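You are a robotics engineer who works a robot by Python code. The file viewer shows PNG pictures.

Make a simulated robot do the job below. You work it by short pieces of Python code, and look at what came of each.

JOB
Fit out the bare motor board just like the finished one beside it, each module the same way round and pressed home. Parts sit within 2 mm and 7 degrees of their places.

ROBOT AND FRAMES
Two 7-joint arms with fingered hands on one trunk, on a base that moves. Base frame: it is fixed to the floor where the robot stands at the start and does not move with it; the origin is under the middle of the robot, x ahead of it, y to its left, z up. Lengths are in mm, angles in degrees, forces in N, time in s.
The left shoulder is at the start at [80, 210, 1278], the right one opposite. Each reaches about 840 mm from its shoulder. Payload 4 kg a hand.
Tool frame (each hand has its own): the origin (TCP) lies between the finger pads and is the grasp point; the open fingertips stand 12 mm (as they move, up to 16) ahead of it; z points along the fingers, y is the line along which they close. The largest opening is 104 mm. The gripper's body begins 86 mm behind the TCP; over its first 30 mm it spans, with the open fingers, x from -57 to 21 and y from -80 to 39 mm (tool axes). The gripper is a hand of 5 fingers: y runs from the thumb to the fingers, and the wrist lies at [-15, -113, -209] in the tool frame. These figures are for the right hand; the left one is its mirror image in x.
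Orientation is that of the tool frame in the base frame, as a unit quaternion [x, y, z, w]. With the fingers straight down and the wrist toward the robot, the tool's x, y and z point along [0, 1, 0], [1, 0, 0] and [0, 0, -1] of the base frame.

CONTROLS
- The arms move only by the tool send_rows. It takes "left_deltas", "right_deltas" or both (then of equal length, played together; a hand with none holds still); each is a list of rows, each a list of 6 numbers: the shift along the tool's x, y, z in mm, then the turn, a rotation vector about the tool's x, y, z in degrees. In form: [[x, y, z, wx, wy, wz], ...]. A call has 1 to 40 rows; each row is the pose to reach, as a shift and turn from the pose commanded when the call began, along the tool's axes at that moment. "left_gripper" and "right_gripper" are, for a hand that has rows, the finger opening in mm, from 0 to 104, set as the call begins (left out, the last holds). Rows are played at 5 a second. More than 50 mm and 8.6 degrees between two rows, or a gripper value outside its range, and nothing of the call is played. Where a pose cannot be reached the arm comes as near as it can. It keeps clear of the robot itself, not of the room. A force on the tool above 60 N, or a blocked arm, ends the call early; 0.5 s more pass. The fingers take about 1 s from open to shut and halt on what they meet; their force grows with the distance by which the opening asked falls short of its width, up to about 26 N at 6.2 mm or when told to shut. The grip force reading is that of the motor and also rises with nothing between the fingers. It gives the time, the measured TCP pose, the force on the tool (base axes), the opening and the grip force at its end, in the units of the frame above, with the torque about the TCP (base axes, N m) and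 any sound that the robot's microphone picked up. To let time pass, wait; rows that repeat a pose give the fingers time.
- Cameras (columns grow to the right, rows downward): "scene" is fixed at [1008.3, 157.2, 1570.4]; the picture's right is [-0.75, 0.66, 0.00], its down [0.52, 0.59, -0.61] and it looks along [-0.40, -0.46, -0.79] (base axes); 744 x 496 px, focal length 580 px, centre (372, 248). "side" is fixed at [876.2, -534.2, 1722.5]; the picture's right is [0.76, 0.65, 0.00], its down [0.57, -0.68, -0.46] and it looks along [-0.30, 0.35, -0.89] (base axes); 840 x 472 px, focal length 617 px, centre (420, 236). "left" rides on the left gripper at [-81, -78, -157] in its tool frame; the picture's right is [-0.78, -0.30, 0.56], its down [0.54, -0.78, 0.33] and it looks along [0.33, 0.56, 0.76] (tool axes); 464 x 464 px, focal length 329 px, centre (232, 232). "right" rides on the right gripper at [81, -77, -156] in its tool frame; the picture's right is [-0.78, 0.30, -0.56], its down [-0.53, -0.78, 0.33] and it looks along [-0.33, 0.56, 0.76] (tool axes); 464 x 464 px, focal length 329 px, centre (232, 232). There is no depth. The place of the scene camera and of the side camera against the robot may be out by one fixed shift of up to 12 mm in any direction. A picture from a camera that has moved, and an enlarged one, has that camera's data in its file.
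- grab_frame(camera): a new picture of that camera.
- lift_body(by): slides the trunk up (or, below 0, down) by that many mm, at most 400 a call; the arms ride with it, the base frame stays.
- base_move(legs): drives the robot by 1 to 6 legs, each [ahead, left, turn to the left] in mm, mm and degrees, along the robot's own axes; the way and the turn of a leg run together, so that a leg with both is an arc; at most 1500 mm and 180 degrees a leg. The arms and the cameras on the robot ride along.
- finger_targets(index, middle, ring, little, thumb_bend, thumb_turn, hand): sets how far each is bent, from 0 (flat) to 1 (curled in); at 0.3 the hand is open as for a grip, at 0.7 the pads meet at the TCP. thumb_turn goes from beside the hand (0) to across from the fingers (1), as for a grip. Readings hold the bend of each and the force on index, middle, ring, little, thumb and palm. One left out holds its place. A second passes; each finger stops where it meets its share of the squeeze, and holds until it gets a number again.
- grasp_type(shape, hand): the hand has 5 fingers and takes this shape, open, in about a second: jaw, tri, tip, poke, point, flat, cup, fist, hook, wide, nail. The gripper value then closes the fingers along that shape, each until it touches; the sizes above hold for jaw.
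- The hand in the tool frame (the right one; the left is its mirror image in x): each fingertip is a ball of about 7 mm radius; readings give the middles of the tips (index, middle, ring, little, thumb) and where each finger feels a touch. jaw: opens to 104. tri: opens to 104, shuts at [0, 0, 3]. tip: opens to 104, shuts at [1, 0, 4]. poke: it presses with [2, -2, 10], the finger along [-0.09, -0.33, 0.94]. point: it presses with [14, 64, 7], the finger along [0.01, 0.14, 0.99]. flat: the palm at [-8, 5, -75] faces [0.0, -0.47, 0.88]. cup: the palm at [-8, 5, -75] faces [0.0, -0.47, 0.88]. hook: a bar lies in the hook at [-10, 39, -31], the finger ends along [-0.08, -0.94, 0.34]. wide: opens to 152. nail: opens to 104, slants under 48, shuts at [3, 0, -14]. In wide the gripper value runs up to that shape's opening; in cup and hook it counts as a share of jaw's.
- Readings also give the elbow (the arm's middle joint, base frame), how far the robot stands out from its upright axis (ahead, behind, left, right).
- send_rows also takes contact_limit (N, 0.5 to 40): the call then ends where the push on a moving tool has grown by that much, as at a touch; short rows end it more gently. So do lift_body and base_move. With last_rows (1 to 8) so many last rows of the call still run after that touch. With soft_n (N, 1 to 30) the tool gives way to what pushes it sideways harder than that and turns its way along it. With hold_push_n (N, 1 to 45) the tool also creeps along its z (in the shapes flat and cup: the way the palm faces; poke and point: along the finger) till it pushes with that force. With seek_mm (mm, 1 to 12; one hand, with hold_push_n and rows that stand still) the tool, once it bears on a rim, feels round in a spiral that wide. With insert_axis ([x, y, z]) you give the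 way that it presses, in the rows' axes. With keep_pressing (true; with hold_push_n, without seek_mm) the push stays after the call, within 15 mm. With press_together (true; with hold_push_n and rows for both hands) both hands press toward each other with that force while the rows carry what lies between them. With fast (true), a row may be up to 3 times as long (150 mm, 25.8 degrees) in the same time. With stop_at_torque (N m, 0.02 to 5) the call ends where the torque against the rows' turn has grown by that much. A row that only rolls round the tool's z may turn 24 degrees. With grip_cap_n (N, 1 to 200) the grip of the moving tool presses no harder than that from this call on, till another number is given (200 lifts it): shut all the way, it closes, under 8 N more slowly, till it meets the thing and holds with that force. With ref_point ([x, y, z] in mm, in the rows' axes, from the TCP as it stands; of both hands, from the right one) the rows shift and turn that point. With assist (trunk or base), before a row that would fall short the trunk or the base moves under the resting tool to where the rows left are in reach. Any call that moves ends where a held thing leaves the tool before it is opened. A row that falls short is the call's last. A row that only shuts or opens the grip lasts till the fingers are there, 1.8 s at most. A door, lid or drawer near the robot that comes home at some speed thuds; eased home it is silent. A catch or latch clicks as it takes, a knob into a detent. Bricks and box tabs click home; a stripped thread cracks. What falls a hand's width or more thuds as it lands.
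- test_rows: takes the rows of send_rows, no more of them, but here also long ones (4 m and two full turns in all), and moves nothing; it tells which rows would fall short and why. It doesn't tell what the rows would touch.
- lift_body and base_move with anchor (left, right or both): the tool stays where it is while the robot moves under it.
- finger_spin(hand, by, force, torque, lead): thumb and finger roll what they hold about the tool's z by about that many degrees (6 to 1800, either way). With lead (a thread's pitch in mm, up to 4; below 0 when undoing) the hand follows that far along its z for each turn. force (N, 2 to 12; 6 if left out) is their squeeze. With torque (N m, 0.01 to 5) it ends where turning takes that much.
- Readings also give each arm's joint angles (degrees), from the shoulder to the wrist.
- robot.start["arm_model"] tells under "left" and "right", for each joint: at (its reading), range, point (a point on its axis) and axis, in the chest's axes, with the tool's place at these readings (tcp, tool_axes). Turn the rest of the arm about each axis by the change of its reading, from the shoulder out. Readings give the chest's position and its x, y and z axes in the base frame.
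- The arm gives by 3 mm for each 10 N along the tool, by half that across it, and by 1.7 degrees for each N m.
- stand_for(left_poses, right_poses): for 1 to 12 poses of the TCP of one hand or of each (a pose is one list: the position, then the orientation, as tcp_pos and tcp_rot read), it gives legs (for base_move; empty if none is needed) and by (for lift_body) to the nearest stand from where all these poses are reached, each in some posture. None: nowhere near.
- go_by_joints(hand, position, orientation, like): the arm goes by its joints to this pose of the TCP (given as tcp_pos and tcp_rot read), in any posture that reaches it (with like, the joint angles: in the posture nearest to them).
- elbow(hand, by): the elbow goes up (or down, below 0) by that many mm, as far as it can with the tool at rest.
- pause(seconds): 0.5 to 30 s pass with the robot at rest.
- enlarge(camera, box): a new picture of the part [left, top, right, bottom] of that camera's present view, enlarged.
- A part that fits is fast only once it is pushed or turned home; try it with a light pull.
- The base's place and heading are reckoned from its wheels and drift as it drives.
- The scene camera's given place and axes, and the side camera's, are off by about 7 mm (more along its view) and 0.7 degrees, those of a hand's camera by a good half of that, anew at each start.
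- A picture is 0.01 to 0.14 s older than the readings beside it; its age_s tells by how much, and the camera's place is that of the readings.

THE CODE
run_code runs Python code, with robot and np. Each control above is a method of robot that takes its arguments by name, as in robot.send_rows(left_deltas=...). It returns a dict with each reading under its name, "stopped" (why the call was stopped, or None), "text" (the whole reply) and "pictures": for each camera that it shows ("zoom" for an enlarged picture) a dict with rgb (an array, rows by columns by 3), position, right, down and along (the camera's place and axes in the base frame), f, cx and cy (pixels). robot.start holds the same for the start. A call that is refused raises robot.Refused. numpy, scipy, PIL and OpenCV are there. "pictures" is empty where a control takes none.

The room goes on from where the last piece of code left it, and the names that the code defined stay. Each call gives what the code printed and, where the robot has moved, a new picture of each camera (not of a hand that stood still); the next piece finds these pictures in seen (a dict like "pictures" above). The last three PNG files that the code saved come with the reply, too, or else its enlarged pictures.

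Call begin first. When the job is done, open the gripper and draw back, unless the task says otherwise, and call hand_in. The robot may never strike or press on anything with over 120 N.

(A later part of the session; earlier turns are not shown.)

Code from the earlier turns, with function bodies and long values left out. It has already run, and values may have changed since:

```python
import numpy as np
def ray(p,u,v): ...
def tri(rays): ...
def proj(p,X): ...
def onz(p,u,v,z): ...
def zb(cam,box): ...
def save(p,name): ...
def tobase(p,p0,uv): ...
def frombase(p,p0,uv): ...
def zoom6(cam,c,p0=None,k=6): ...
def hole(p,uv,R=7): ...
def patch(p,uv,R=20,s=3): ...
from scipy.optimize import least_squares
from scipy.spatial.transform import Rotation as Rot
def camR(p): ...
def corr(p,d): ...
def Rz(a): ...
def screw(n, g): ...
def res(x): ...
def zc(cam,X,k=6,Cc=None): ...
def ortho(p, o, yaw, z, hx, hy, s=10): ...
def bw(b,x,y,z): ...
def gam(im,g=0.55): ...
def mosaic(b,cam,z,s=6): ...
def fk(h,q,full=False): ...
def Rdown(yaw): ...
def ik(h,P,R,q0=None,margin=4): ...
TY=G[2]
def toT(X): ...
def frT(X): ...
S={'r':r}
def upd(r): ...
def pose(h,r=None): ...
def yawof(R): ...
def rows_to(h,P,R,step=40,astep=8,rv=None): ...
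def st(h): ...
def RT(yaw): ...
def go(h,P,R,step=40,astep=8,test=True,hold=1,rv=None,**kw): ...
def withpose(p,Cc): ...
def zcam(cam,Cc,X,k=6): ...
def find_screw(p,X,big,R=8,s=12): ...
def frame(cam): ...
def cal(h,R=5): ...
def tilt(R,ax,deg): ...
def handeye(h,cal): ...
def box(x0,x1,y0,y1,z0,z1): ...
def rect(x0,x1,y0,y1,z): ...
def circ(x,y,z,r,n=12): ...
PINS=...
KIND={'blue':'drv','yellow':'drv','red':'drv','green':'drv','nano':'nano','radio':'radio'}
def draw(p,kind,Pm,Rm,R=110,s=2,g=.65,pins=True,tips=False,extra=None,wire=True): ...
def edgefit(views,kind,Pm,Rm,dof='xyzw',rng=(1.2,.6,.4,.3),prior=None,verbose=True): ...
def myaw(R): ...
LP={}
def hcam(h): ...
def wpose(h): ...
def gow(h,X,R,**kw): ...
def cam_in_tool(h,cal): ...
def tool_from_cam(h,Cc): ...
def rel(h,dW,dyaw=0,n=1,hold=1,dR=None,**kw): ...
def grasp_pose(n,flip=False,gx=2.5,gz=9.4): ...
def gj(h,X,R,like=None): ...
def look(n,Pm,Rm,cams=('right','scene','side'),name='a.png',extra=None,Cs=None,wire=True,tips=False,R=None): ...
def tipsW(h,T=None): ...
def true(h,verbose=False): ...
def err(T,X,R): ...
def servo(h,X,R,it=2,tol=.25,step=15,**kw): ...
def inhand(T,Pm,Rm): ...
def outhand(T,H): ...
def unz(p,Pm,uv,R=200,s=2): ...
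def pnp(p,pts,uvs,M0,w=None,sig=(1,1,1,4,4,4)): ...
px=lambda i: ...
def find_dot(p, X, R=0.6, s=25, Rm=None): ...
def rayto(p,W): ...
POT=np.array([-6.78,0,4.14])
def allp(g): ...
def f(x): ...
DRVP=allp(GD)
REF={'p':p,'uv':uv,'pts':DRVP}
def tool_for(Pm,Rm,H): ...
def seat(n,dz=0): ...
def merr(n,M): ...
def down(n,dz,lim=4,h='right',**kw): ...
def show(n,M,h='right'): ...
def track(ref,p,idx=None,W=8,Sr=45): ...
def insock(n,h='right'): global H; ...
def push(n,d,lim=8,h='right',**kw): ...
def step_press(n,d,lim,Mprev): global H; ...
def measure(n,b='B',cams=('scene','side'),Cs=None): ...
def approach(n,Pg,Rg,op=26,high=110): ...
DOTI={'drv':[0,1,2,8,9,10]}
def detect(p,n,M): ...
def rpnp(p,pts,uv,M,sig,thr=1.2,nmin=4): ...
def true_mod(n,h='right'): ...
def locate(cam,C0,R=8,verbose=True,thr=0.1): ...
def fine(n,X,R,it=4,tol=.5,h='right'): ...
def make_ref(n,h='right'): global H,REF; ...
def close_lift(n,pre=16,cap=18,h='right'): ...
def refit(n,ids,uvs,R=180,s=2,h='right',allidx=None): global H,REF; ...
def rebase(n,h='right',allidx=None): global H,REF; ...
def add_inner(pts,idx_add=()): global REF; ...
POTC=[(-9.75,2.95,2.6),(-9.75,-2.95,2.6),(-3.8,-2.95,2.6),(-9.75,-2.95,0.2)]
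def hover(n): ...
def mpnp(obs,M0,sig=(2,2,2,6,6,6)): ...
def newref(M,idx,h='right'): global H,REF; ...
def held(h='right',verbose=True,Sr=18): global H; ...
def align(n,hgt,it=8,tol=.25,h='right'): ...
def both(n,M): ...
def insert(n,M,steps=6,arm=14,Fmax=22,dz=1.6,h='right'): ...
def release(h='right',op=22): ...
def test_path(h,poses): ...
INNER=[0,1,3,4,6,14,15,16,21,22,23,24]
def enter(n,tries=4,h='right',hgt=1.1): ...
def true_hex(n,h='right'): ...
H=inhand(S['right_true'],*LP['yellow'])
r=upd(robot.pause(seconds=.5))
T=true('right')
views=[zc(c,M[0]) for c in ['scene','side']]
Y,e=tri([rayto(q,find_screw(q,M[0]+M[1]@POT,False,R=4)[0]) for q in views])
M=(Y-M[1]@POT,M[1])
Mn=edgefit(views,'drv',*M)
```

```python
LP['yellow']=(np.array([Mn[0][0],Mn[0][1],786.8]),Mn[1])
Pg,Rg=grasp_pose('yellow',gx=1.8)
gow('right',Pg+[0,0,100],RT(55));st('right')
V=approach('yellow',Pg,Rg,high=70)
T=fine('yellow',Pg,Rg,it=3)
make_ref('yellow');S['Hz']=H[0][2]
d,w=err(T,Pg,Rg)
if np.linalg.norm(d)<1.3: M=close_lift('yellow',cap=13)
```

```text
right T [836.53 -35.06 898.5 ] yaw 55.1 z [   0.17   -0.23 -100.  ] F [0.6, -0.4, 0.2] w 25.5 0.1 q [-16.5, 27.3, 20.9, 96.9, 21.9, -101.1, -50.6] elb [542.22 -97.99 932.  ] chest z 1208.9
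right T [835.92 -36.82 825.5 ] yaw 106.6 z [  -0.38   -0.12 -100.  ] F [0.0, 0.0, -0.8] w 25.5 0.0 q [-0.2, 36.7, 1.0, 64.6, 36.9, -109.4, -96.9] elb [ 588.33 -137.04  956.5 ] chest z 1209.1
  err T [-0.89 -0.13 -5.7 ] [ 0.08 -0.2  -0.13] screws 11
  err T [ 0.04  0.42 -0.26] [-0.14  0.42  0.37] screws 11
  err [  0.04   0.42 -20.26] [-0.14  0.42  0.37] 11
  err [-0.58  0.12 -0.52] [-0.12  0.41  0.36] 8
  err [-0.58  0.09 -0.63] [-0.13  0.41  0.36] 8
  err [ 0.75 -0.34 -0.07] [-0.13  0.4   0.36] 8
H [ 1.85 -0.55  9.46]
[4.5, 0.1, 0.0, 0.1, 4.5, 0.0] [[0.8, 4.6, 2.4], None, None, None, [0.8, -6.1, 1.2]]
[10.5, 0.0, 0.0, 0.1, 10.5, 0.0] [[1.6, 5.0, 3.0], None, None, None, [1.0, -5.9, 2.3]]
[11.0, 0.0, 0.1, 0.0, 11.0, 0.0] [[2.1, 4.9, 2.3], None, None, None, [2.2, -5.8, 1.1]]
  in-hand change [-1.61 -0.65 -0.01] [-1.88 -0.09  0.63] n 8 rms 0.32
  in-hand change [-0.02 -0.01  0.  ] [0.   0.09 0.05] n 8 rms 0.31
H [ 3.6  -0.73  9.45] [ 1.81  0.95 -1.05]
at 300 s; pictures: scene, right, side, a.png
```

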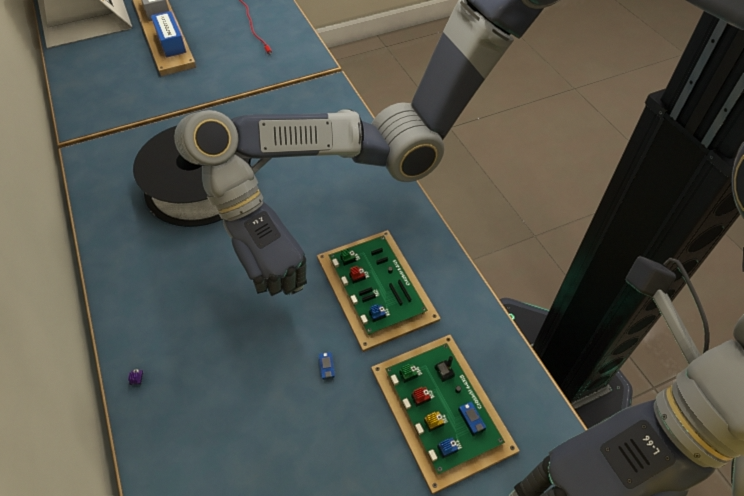

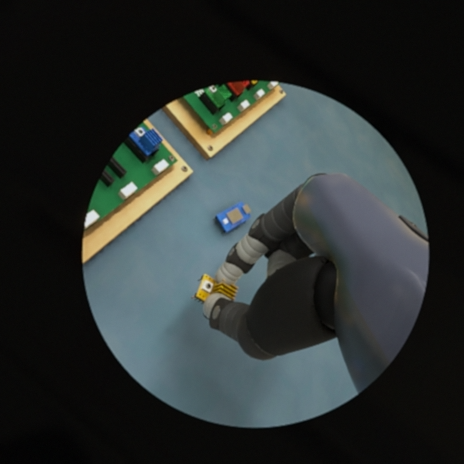

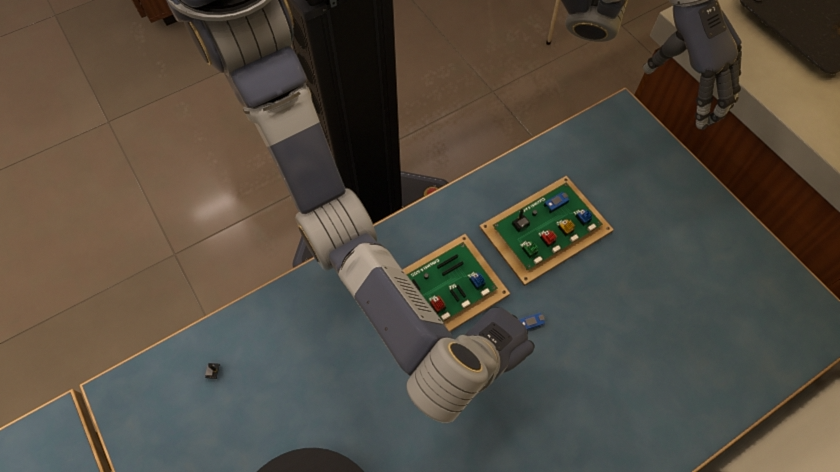

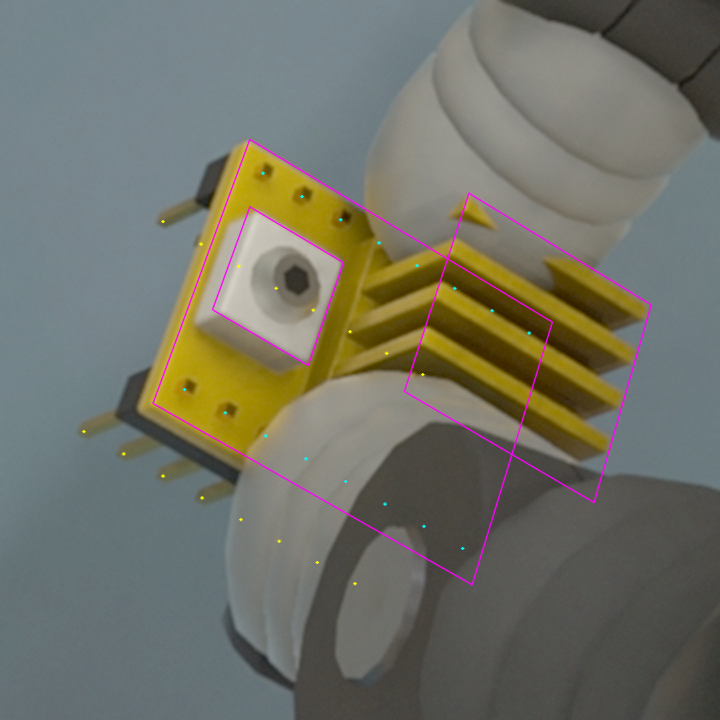

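```python
r=upd(robot.pause(seconds=.5));st('right');print(r['right_mean force'],r['right_wrist_torque'])
p1,_=frame('right')
X,R=tool_for(*seat('yellow',60),H);gow('right',X,R);st('right')
p2,_=frame('right');save(np.hstack([p1['rgb'],p2['rgb']]),'a.png')
M=held();print(S['right_n'],merr('yellow',M))
```

```text
right T [833.98 -35.96 859.3 ] yaw 106.2 z [   0.77    0.23 -100.  ] F [0.4, 0.1, -0.1] w 11.7 12.7 q [-0.4, 37.9, 1.4, 69.6, 38.2, -113.6, -92.9] elb [ 594.27 -135.92  960.1 ] chest z 1209.0
[0.32, 0.29, -0.39] [-0.03, 0.03, -0.02]
right T [722.31  -6.35 882.  ] yaw 89.0 z [  1.41   2.83 -99.95] F [-0.5, 0.1, -0.5] w 11.7 13.0 q [-6.6, 15.1, 5.0, 106.5, 41.0, -112.2, -68.1] elb [ 482.71 -129.53  913.9 ] chest z 1209.0
  in-hand change [-0.06  0.05 -0.01] [-0.07 -0.17 -0.89] n 8 rms 0.33
13 (array([-2.27, -1.74, 54.05]), array([-0.16,  0.11, -0.74]))
at 301 s; pictures: scene, right, side, a.png
```

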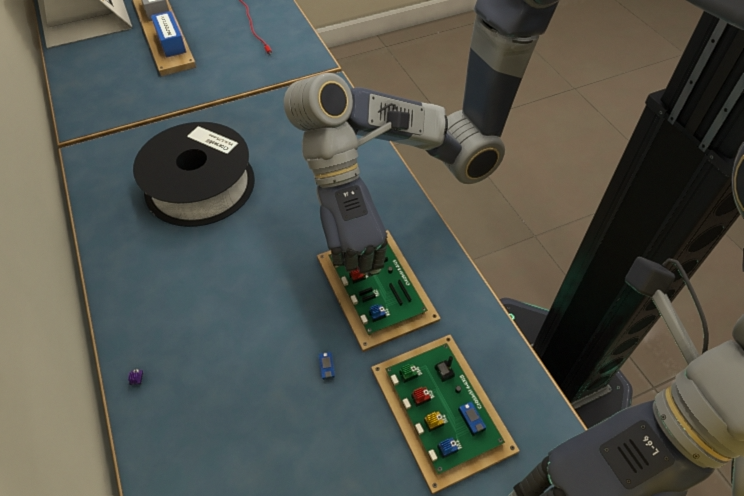

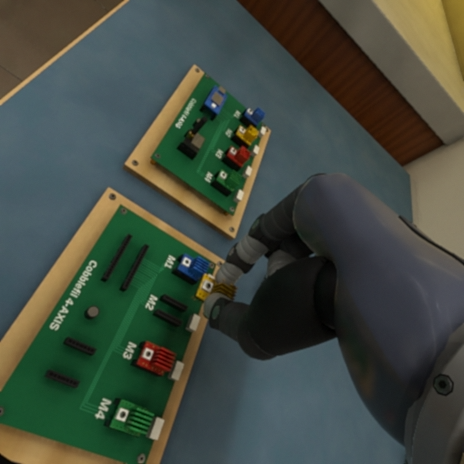

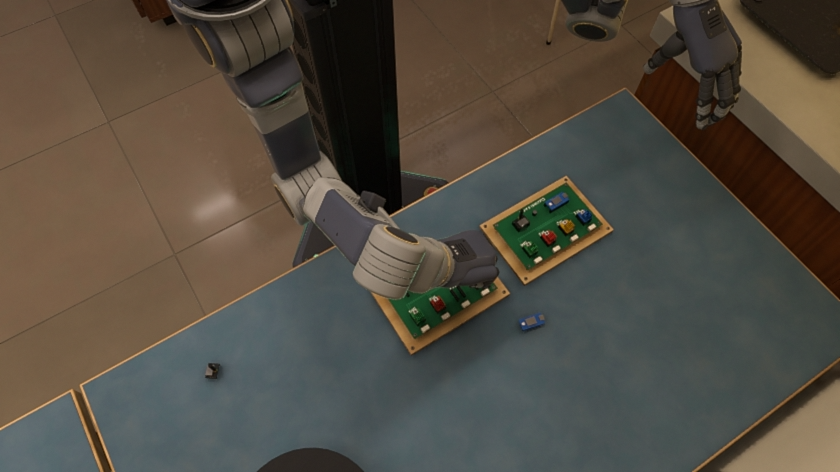

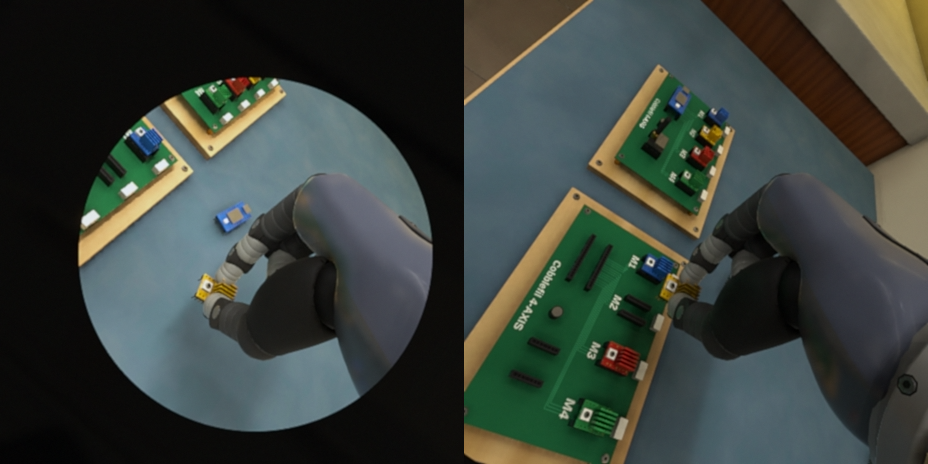

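```python
X,R=tool_for(*seat('yellow',24),H);servo('right',X,R,it=1)
M=held();X,R=tool_for(*seat('yellow',13),H);servo('right',X,R,it=1);st('right')
M=held();print(merr('yellow',M))
q=zc('scene',M[0]);S['q']=q
save(draw(q,'drv',*M,R=70,s=6,wire=False,g=.5),'a.png')
save(draw(S['p'],'drv',*M,R=160,s=3,wire=False,g=.7),'b.png')
```

```text
err T [  2.23   1.73 -35.99] [ 0.16 -0.11  0.74] screws 13
  err T [-0.84  1.13  0.43] [ 0.2  -0.16  0.17] screws 10
  in-hand change [ 0.27 -0.21 -0.02] [0.29 0.06 1.63] n 7 rms 0.23
  err T [ -1.1    1.29 -10.55] [-0.09 -0.21 -1.46] screws 10
  err T [-0.33  0.2  -0.1 ] [-0.21  0.19 -0.01] screws 9
right T [723.8   -4.42 834.8 ] yaw 88.2 z [  1.8    3.07 -99.94] F [-0.4, 0.1, -0.5] w 11.1 12.6 q [-6.6, 10.2, 4.5, 101.8, 39.2, -103.8, -73.7] elb [ 459.94 -134.42  911.6 ] chest z 1208.8
  in-hand change [ 0.01 -0.    0.  ] [-0.01 -0.13 -0.04] n 7 rms 0.20
(array([ 0.43, -0.13,  7.14]), array([ 0.21, -0.32, -0.03]))
at 303 s; pictures: scene, right, side, a.png, b.png
```

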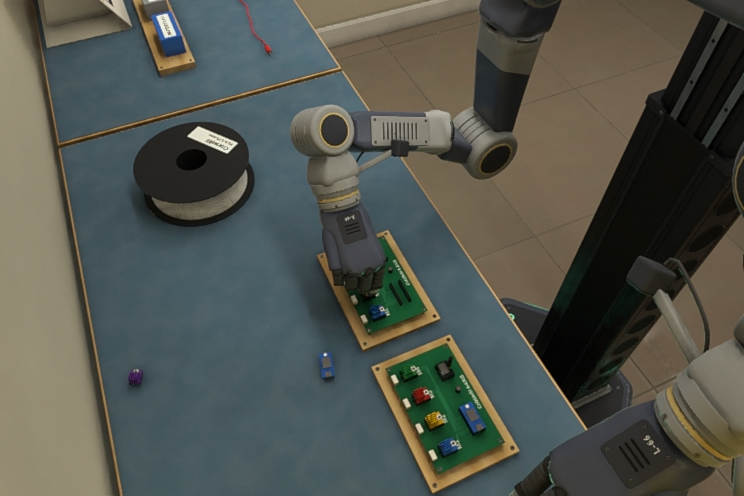

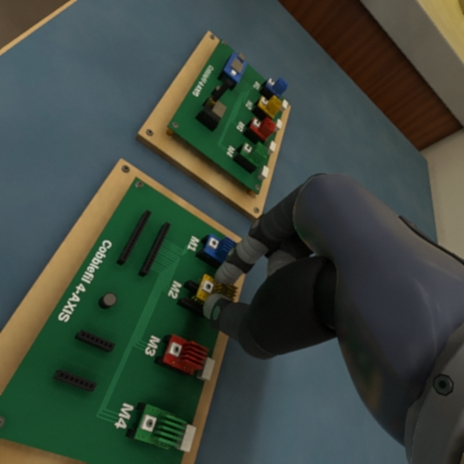

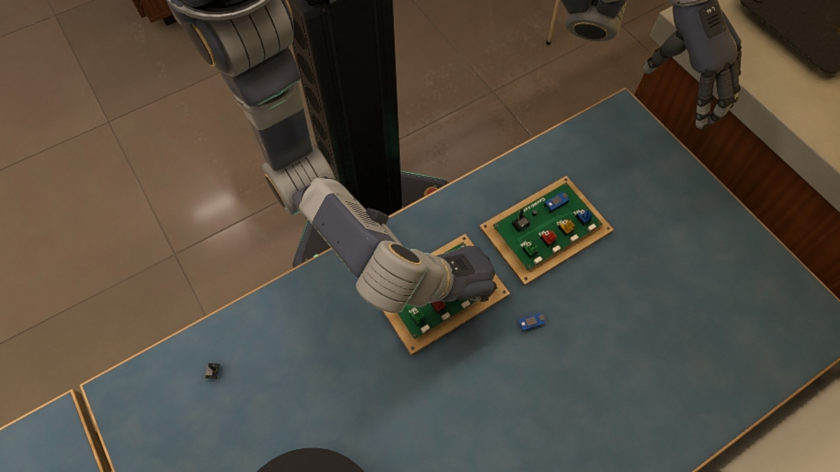

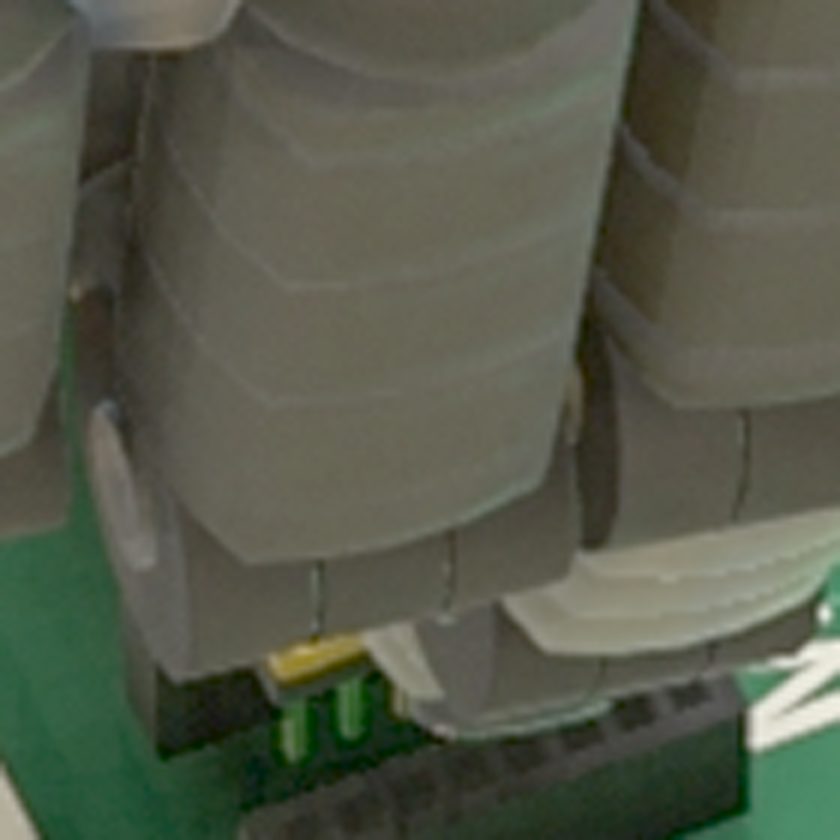

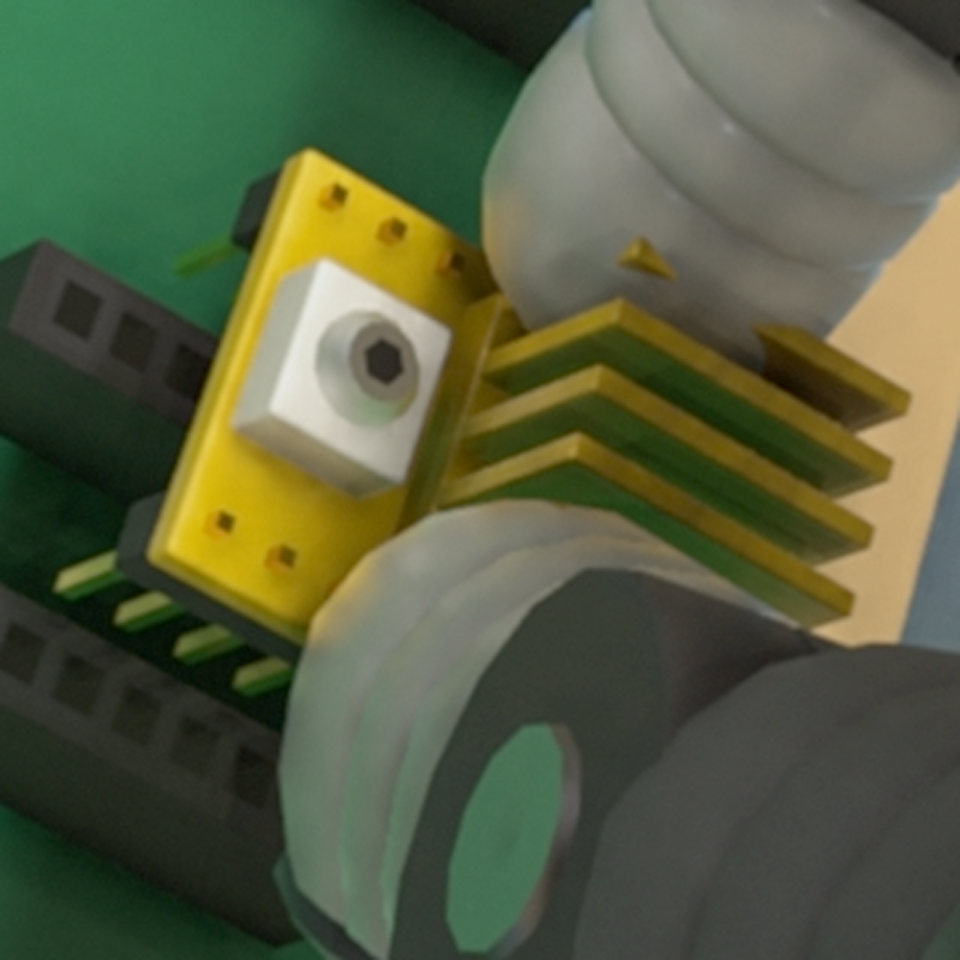

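```python
p=S['p']
ids=[0,1,2,3,4,6,7,8,9,10,11,14,15,16,17,18,19,20]
uvr=[(334,197),(392,231),(451,264),(221,524),(282,557),(383,361),(181,267),(63,589),(123,621),(182,654),(242,686),(618,309),(596,376),(575,444),(907,403),(889,470),(870,537),(851,604)]
o1=(p,DRVP[ids],unz(p,M[0],uvr,160,3))
o2=(q,[(px(7),6.35,-9.9),(px(6),6.35,-9.9)],unz(q,M[0],[(297,760),(351,738)],70,6))
M1=mpnp([o1,o2],M);print(merr('yellow',M1))
REF['pts']=np.vstack([DRVP,POTC]);newref(M1,INNER);print(H[0])
M=align('yellow',2.6,it=1)
M,ok=enter('yellow');print(ok)
if ok: M=insock('yellow');M=insert('yellow',M,steps=3)
show('yellow',M)
```

```text
mpnp [ 0.17  0.3  -0.64] [-0.35  0.77  0.02] res [[-0.6  -0.5  -0.9  -0.6  -0.61  0.94 -0.4   0.84  0.66  0.63  0.09  0.02  0.48  0.5  -0.35 -0.33 -0.07  0.1  -0.36 -0.17]
 [ 0.35  0.49  0.86  0.    0.39  0.04  0.95 -0.86 -0.65 -0.87 -0.86  0.15 -0.05 -0.26  0.62  0.01 -0.28 -0.26 -0.5  -0.37]]
(array([0.47, 0.11, 6.49]), array([-0.14,  0.45, -0.01]))
[ 3.22 -0.61 10.13]
  tips [0.47 0.1  6.49] rot [-0.17  0.46 -0.01] | H [ 3.21 -0.61 10.13] [ 1.98  1.48 -1.76]
  tips [0.14 0.14 3.02] rot [-0.14  0.43  0.04] | H [ 3.22 -0.61 10.13] [ 1.94  1.47 -1.8 ]
  tips [0.13 0.15 3.02] rot [-0.14  0.44  0.05] | H [ 3.22 -0.61 10.13] [ 1.94  1.48 -1.8 ]
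  tips [0.62 0.06 0.98] rot [-1.13 -0.05  0.32] | H [ 3.12 -0.82 10.13] [ 2.9   0.97 -2.08]
  tips [0.55 0.1  0.64] rot [-1.33 -0.89  0.59] | H [ 2.88 -0.93 10.14] [ 4.13  0.01 -2.39]
  tips [0.11 1.25 1.27] rot [ 1.51  1.2  -0.76] | H [ 3.15 -0.63 10.12] [ 2.6   1.56 -1.98]
  tips [0.35 0.52 1.78] rot [-0.48  0.12  0.33] | H [ 3.19 -0.47 10.13] [ 3.48  1.56 -2.07]
  tips [0.1  0.01 0.88] rot [-0.92  1.21  0.33] | H [ 3.33 -0.54 10.12] [ 3.93  2.64 -2.05]
  tips [0.76 0.75 1.43] rot [ 0.23 -0.92 -1.12] | H [ 3.05 -0.44 10.13] [ 3.45  1.3  -1.14]
  tips [-0.54  0.22  1.07] rot [-0.41 -0.5  -7.1 ] | H [ 3.02  0.21 10.15] [3.89 0.79 5.84]
  tips [ 0.51 -0.42  1.84] rot [-1.23  0.28  6.4 ] | H [ 2.99  0.07 10.13] [ 5.24  1.55 -0.33]
  tips [ 0.54 -0.4   1.83] rot [-1.2   0.18  6.35] | H [ 2.97  0.07 10.14] [ 5.2   1.45 -0.28]
  tips [-0.81  0.2   0.71] rot [-0.    0.54  0.81] | H [ 2.93  0.08 10.14] [ 5.27  1.86 -1.  ]
  tips [-0.04  0.    0.96] rot [0.07 0.43 0.69] | H [ 2.98 -0.29 10.15] [ 4.81  2.42 -1.7 ]
  in-hand change [0.34 0.13 0.03] [-0.49 -0.52  0.44] n 12 rms 0.21
tips [ 0.15  0.26 -1.06] rot [-0.42 -0.13  1.12] F [0.35 0.41 2.56] [10.7, 0.0, 0.0, 0.0, 10.4, 0.0] []
True
tips [-0.02  0.02 -0.72] rot [-0.56 -0.12  1.05] rms 0.24 tool [ 2.41 -0.43 19.19] H [ 2.79 -0.34  9.78] F [0.35 0.41 2.56] []
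tips [ 0.04 -0.02 -0.86] rot [-0.24  1.38  1.08] rms 0.31 tool [ 2.97 -0.53 18.86] H [ 3.03 -0.33  9.59] F [-0.23  0.35  3.19] []
tips [-0.02  0.01 -1.58] rot [0.24 3.12 0.39] rms 0.41 tool [ 3.38 -0.48 17.78] H [ 3.19 -0.4   9.22] F [-0.11  0.28  4.75] []
tips [ 0.03  0.14 -2.09] rot [ 1.51  0.77 -0.84] rms 0.28 tool [ 2.77 -0.78 17.07] H [ 2.95 -0.18  9.03] F [-0.01  0.37  6.71] []
at 323 s; pictures: scene, right, side, a.png
```

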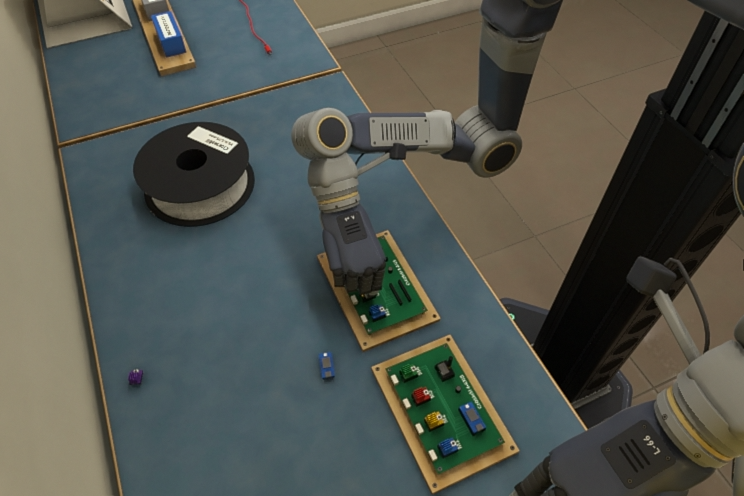

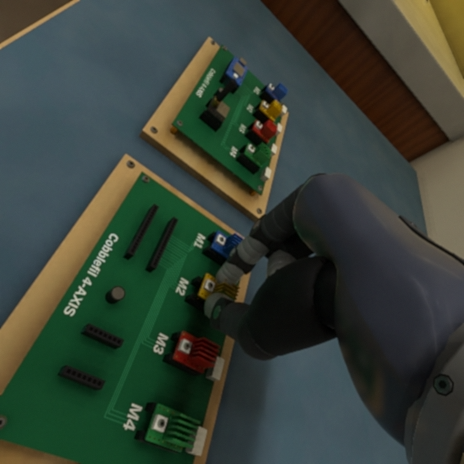

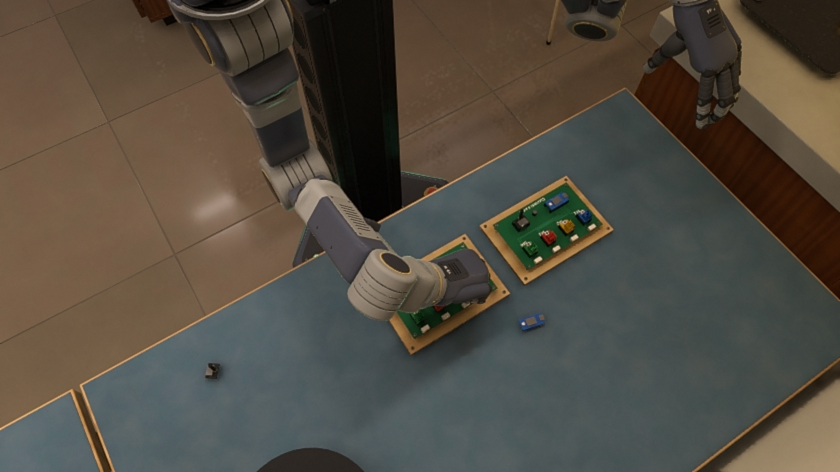

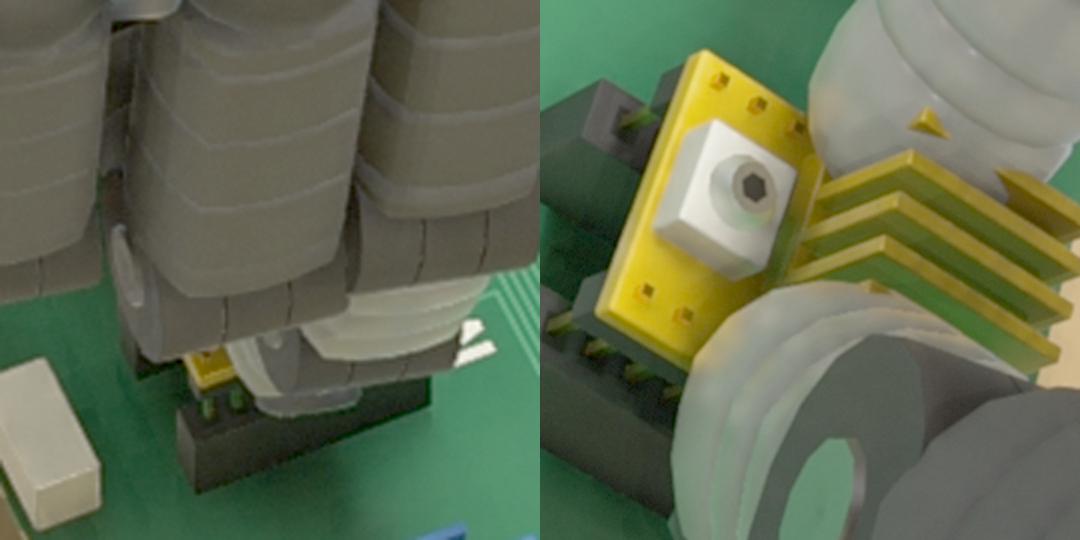

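```python
M=insert('yellow',M,steps=9);show('yellow',M);print(S['r']['right_finger forces'],S['r']['right_touch'])
```

```text
tips [ 0.02  0.2  -3.  ] rot [-0.07 -0.95 -0.86] rms 0.31 tool [ 1.89 -0.29 16.11] H [ 2.38 -0.32  8.98] F [ 0.69 -0.44  8.8 ] []
tips [-0.1   0.1  -3.32] rot [-0.29  2.65 -0.31] rms 0.37 tool [ 2.74 -0.26 15.37] H [ 2.7  -0.38  8.55] F [ 0.66 -0.52  9.37] []
tips [-0.09  0.07 -3.86] rot [-0.14  3.53  0.01] rms 0.47 tool [ 2.91 -0.33 14.4 ] H [ 2.69 -0.34  8.14] F [ 0.58 -0.02 11.29] []
tips [-0.05  0.2  -6.38] rot [0.34 0.2  0.21] rms 0.33 tool [ 1.95 -0.46 12.32] H [ 2.3  -0.19  8.59] F [0.86 0.53 9.35] []
tips [-0.04  0.17 -6.64] rot [-0.02  0.78  0.1 ] rms 0.43 tool [ 2.17 -0.33 11.86] H [ 2.41 -0.27  8.37] F [ 0.4  -0.56 11.22] []
tips [-0.09  0.15 -6.78] rot [-0.26  1.11  0.12] rms 0.44 tool [ 2.19 -0.48 11.42] H [ 2.41 -0.09  8.1 ] F [ 0.4   0.59 13.22] []
tips [-0.07  0.2  -7.03] rot [-0.57  1.23  0.08] rms 0.41 tool [ 2.15  0.16 10.64] H [ 2.32 -0.57  7.51] F [ 0.35 -2.2  17.54] []
[13.4, 0.1, 0.0, 0.1, 15.6, 0.0] [[1.2, 5.5, 2.9], None, None, None, [1.2, -6.4, 2.2]]
at 331 s; pictures: scene, right, side, a.png
```

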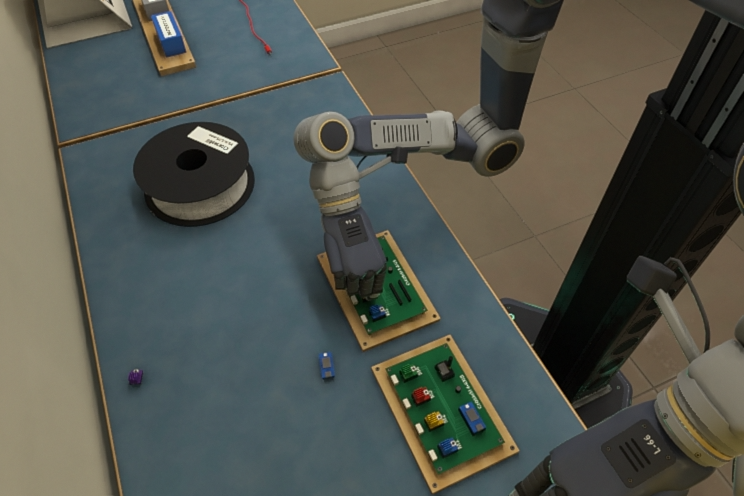

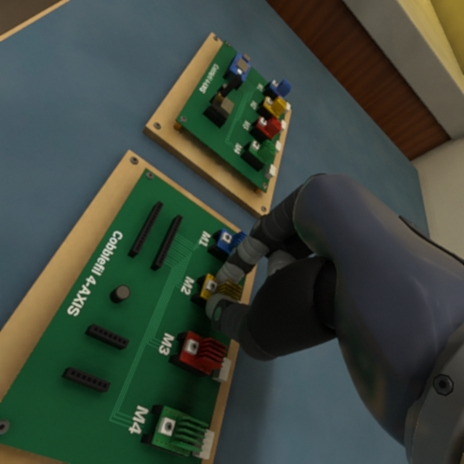

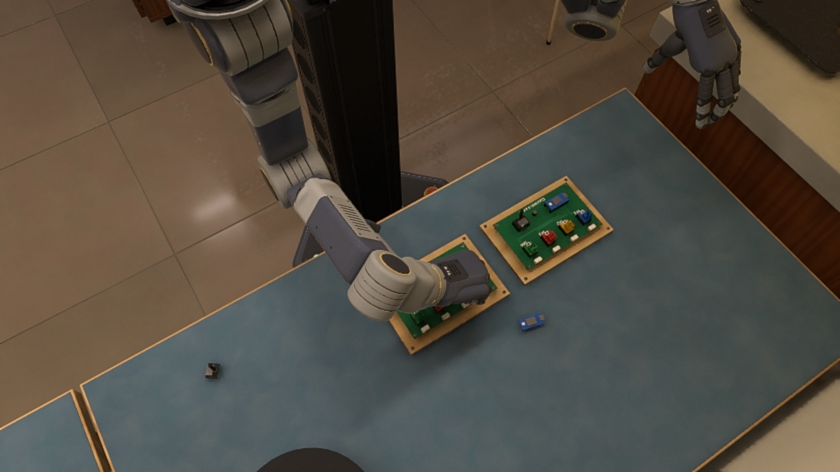

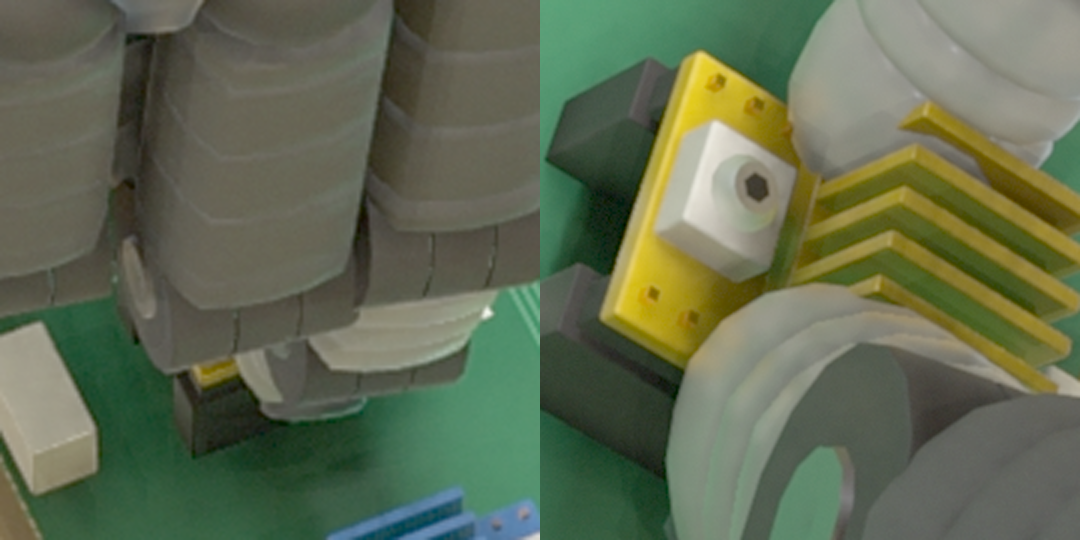

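```python
release(op=18)
Pm,Rm=LP['nano'];Rg=Rdown(myaw(Rm));Pg=Pm+[0,0,1.8]-Rg@np.array([1.0,-.5,0])
gow('right',Pg+[0,0,110],RT(35));st('right')
V=approach('nano',Pg,Rg,op=30,high=80)
M,qs=measure('yellow')
V=look('nano',*LP['nano'],extra=tipsW('right',S['right_true']),Cs={'right':S['right_cam']},tips=True)
```

```text
F [1.5, 0.42, 10.0]
F [2.51, 1.07, 5.02]
F [2.03, 0.27, 2.9]
open 17.4 [0.44, 0.09, 1.13] [0.2, 0.0, 0.1, 0.0, 0.3, 0.0]
right T [818.46  70.97 901.3 ] yaw 35.0 z [  -0.25    0.51 -100.  ] F [0.3, -0.6, -0.3] w 18.0 0.0 q [-22.0, 22.7, -1.4, 101.9, 7.7, -88.0, -9.1] elb [ 516.73 -105.93  926.1 ] chest z 1209.7
right T [818.11  72.74 818.6 ] yaw -14.3 z [   0.15   -0.14 -100.  ] F [1.3, 0.1, 0.3] w 29.6 0.0 q [-35.4, 18.7, -4.7, 89.0, -28.1, -84.7, 51.3] elb [490.47 -95.27 918.4 ] chest z 1209.7
  err T [ 1.07 -2.02 -7.26] [0.13 0.04 0.06] screws 5
  err T [ 0.53  0.54 -0.19] [-0.07 -0.44  0.02] screws 5
B yellow: edges d [ 0.56 -0.45  0.64] rot [-1.3   6.03  0.83] pot [ 1.09 -0.89  2.88] (0.04)
at 345 s; pictures: scene, right, side, a.png
```

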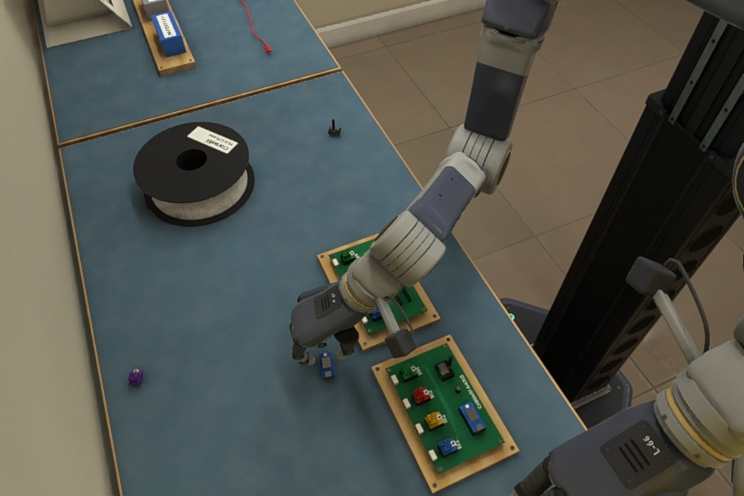

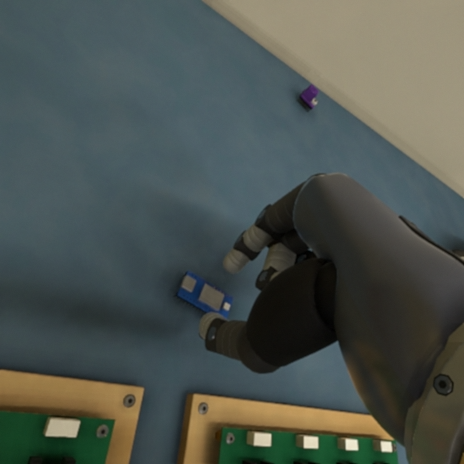

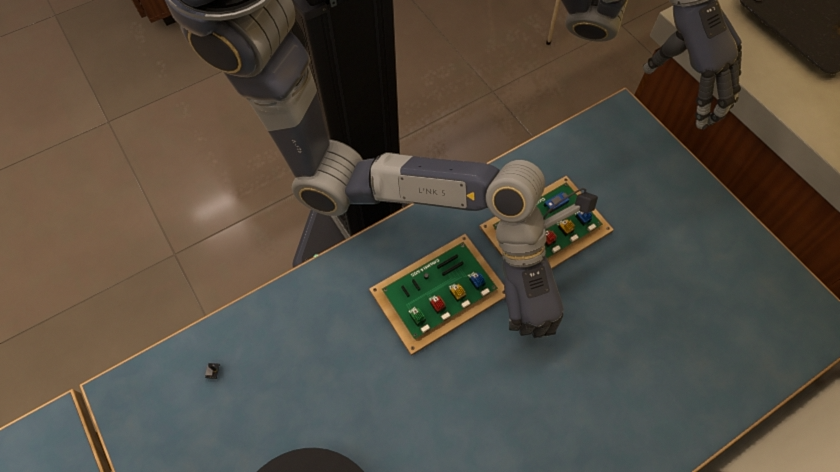

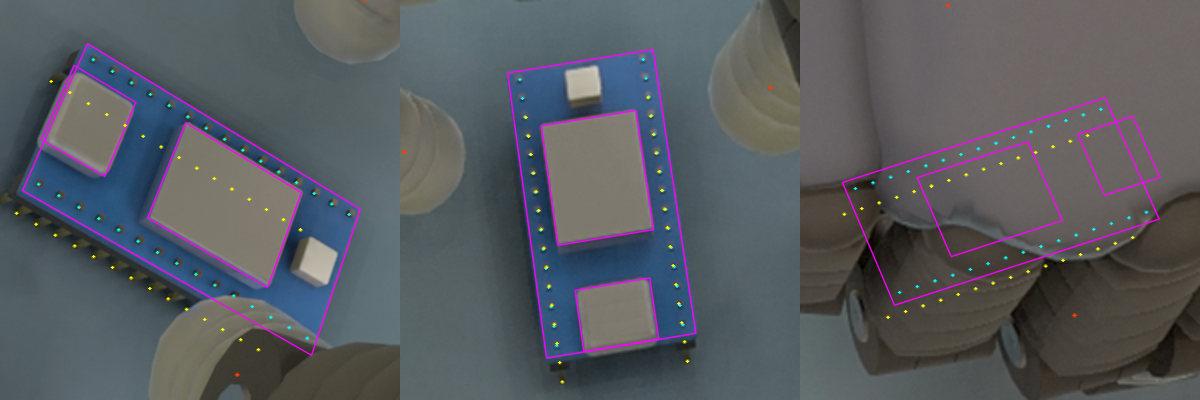

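```python
DOTI['nano']=[14,13,12,11,10,29,28,27,26,25]
T=fine('nano',Pg+[0,0,3],Rg,it=1)
T=fine('nano',Pg,Rg,it=3);st('right')
V=look('nano',*LP['nano'],extra=tipsW('right',S['right_true']),Cs={'right':S['right_cam']},tips=True,cams=('right','scene'))
save(draw(V['right'],'nano',*LP['nano'],R=230,s=2,wire=False,g=.55),'b.png')
```

```text
err [  0.53   0.54 -17.18] [-0.07 -0.44  0.02] 5
  by module: shift [ 0.1  -0.04 -0.08] [0.1  0.02 0.06] 10 0.10
  err [ 0.27  0.19 -0.01] [-0.09 -0.45  0.02] 4
  by module: shift [ 0.09 -0.04 -0.08] [0.11 0.02 0.05] 10 0.10
  err [ 0.27  0.19 -3.01] [-0.09 -0.45  0.02] 4
  by module: shift [ 0.09 -0.05 -0.06] [0.09 0.02 0.04] 10 0.11
  err [-0.7   0.09 -1.42] [-0.13 -0.25  0.02] 4
STOPPED: stopped in row 3 (right hand): the force on the tool changed by as much as was asked; the commanded pose now lies on the row's line, as far along as the tool got
  by module: shift [ 0.1  -0.05 -0.05] [ 0.08 -0.    0.06] 10 0.10
  err [-1.16  0.2  -1.03] [-0.05 -0.03  0.08] 4
  by module: shift [-0.28 -0.11 -0.49] [-0.01 -0.2   0.06] 5 0.61
  err [-0.65 -0.7  -1.55] [-0.12 -0.06  0.04] 4
right T [820.45  72.32 792.  ] yaw -14.2 z [  -0.29    0.27 -100.  ] F [-0.6, 1.4, 2.0] w 28.4 0.1 q [-35.0, 17.1, -4.6, 85.7, -28.1, -80.2, 53.2] elb [ 484.87 -101.83  916.9 ] chest z 1209.7
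at 350 s; pictures: scene, right, side, a.png, b.png
```

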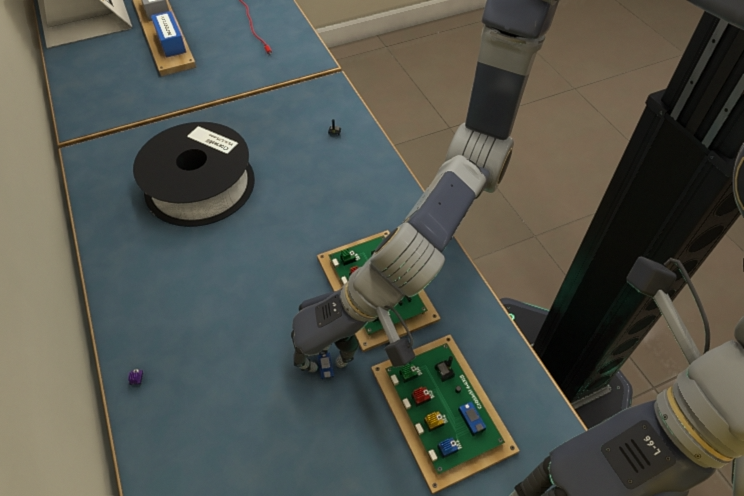

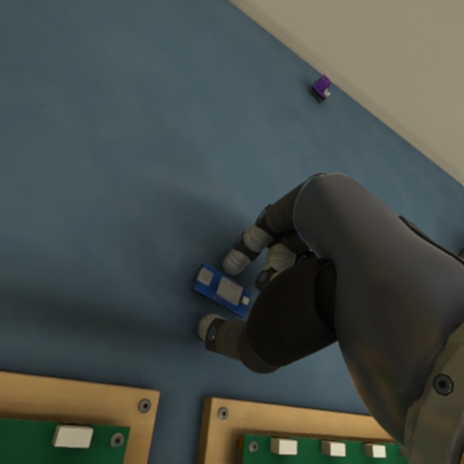

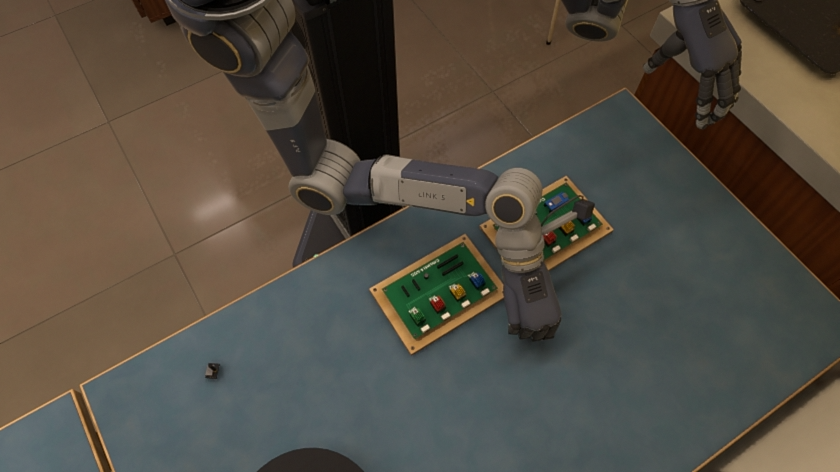

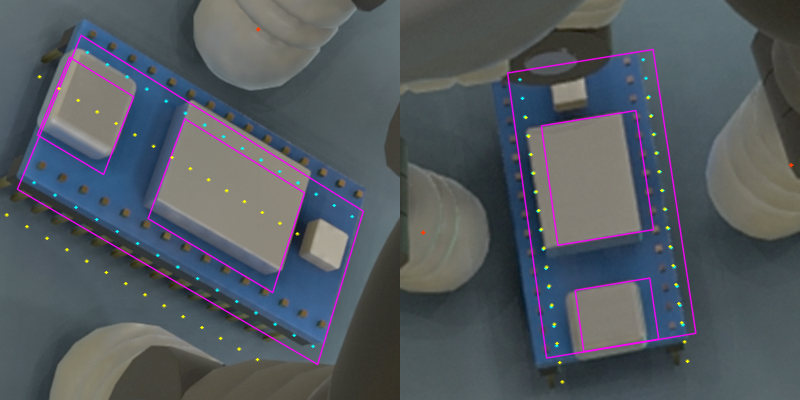

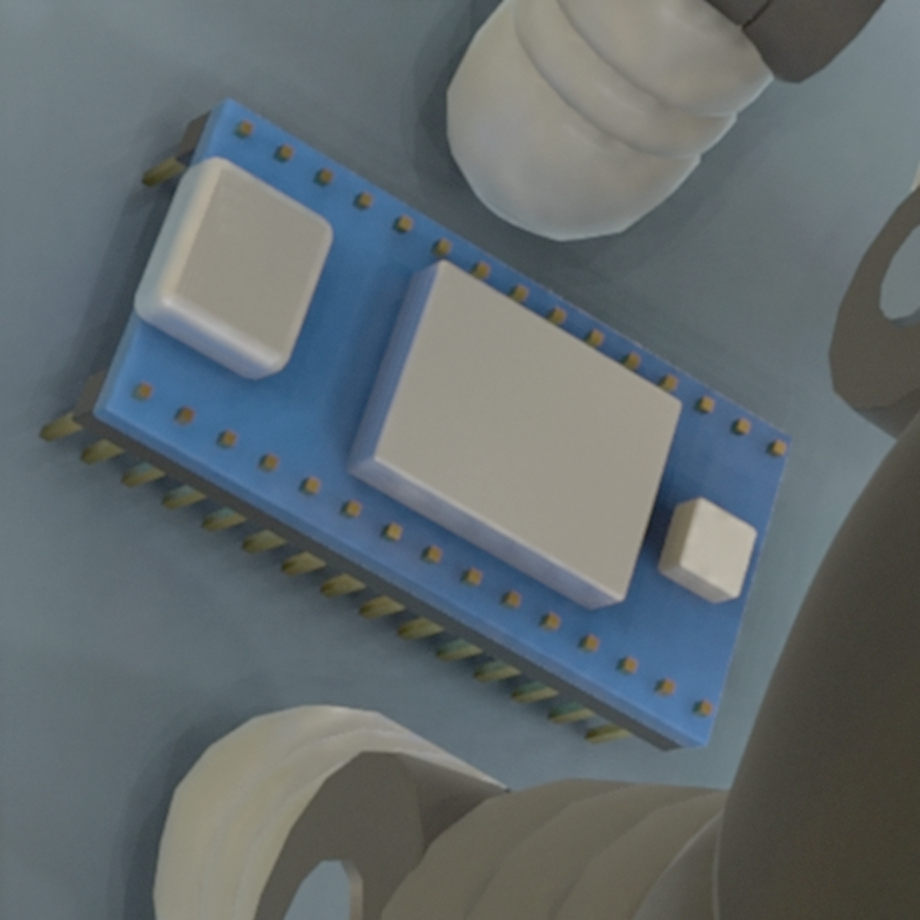

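```python
print(S['r']['right_fingertips'],S['r']['right_finger forces'],S['r'].get('right_touch'))
rel('right',[0,0,2.5],n=2,hold=4);print(S['r']['right_mean force'],S['r']['right_finger forces'])
T=true('right');print(S['right_n'],toT(T[0]))
NP=np.array([(x,y,.35) for x,y in PINS['nano']]+[(5.8,6,2.5),(-5.8,6,2.5),(5.8,-10,2.5),(-5.8,-10,2.5)])
def fit_dots(n,views,M,idx,dof=None,sig=(2,2,2,3,3,5)):
    obs=[]
    for p,ii in zip(views,idx):
        pts=np.array([(*PINS[KIND[n]][i],.35 if n!='radio' else .6) for i in ii])
        uv=np.array([proj(p,find_dot(p,find_dot(p,M[0]+M[1]@a))) for a in pts]);obs.append((p,pts,uv))
    ap=lambda x:(M[0]+x[:3],Rot.from_rotvec(np.radians(x[3:])).as_matrix()@M[1])
    def f(x):
        P_,R_=ap(x);return np.r_[np.concatenate([(proj(p,P_+a@R_.T)-uv).ravel()/.3 for p,a,uv in obs]),x/np.array(sig)]
    s=least_squares(f,np.zeros(6),loss='cauchy');r=abs(s.fun[:-6])
    print('  dots: move',toT(s.x[:3]),toT(s.x[3:]),'inliers',(r<2).sum(),'of',len(r),'med %.2f'%(np.median(r)*.3));return ap(s.x)
M=(LP['nano'][0]+LP['nano'][1]@np.array([1.7,0,0]),LP['nano'][1])
views=[zcam('right',S['right_cam'],M[0]),zc('scene',M[0])]
M=edgefit(views,'nano',*M,dof='xyw',rng=(1,.6,.4))
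M=fit_dots('nano',views,M,[list(range(15))+[25,26,27,28,29,15,16,17],list(range(2,15))])
print(toT(M[0]),myaw(M[1])-TY)
save(np.hstack([draw(views[0],'nano',*M,R=200,s=1,tips=True),draw(views[1],'nano',*M,R=100,s=2)]),'a.png')
```

```text
[[0.0, 20.7, 4.2], [-9.1, -4.3, -47.7], [-25.4, -6.9, -56.5], [-35.4, -8.2, -62.9], [-0.4, -24.4, 3.1]] [1.7, 0.0, 0.0, 0.0, 0.1, 0.0] [[2.8, 22.7, 12.2], None, None, None, None]
[-0.23, 0.02, 0.41] [0.1, 0.1, 0.1, 0.0, 0.1, 0.0]
4 [820.44  71.39 790.74]
inliers 347 of 652
  dots: move [0.02 0.2  0.18] [-0.07  0.21 -0.03] inliers 70 of 72 med 0.11
[822.07  72.46 786.98] -12.913997078469531
at 351 s; pictures: scene, side, a.png
```

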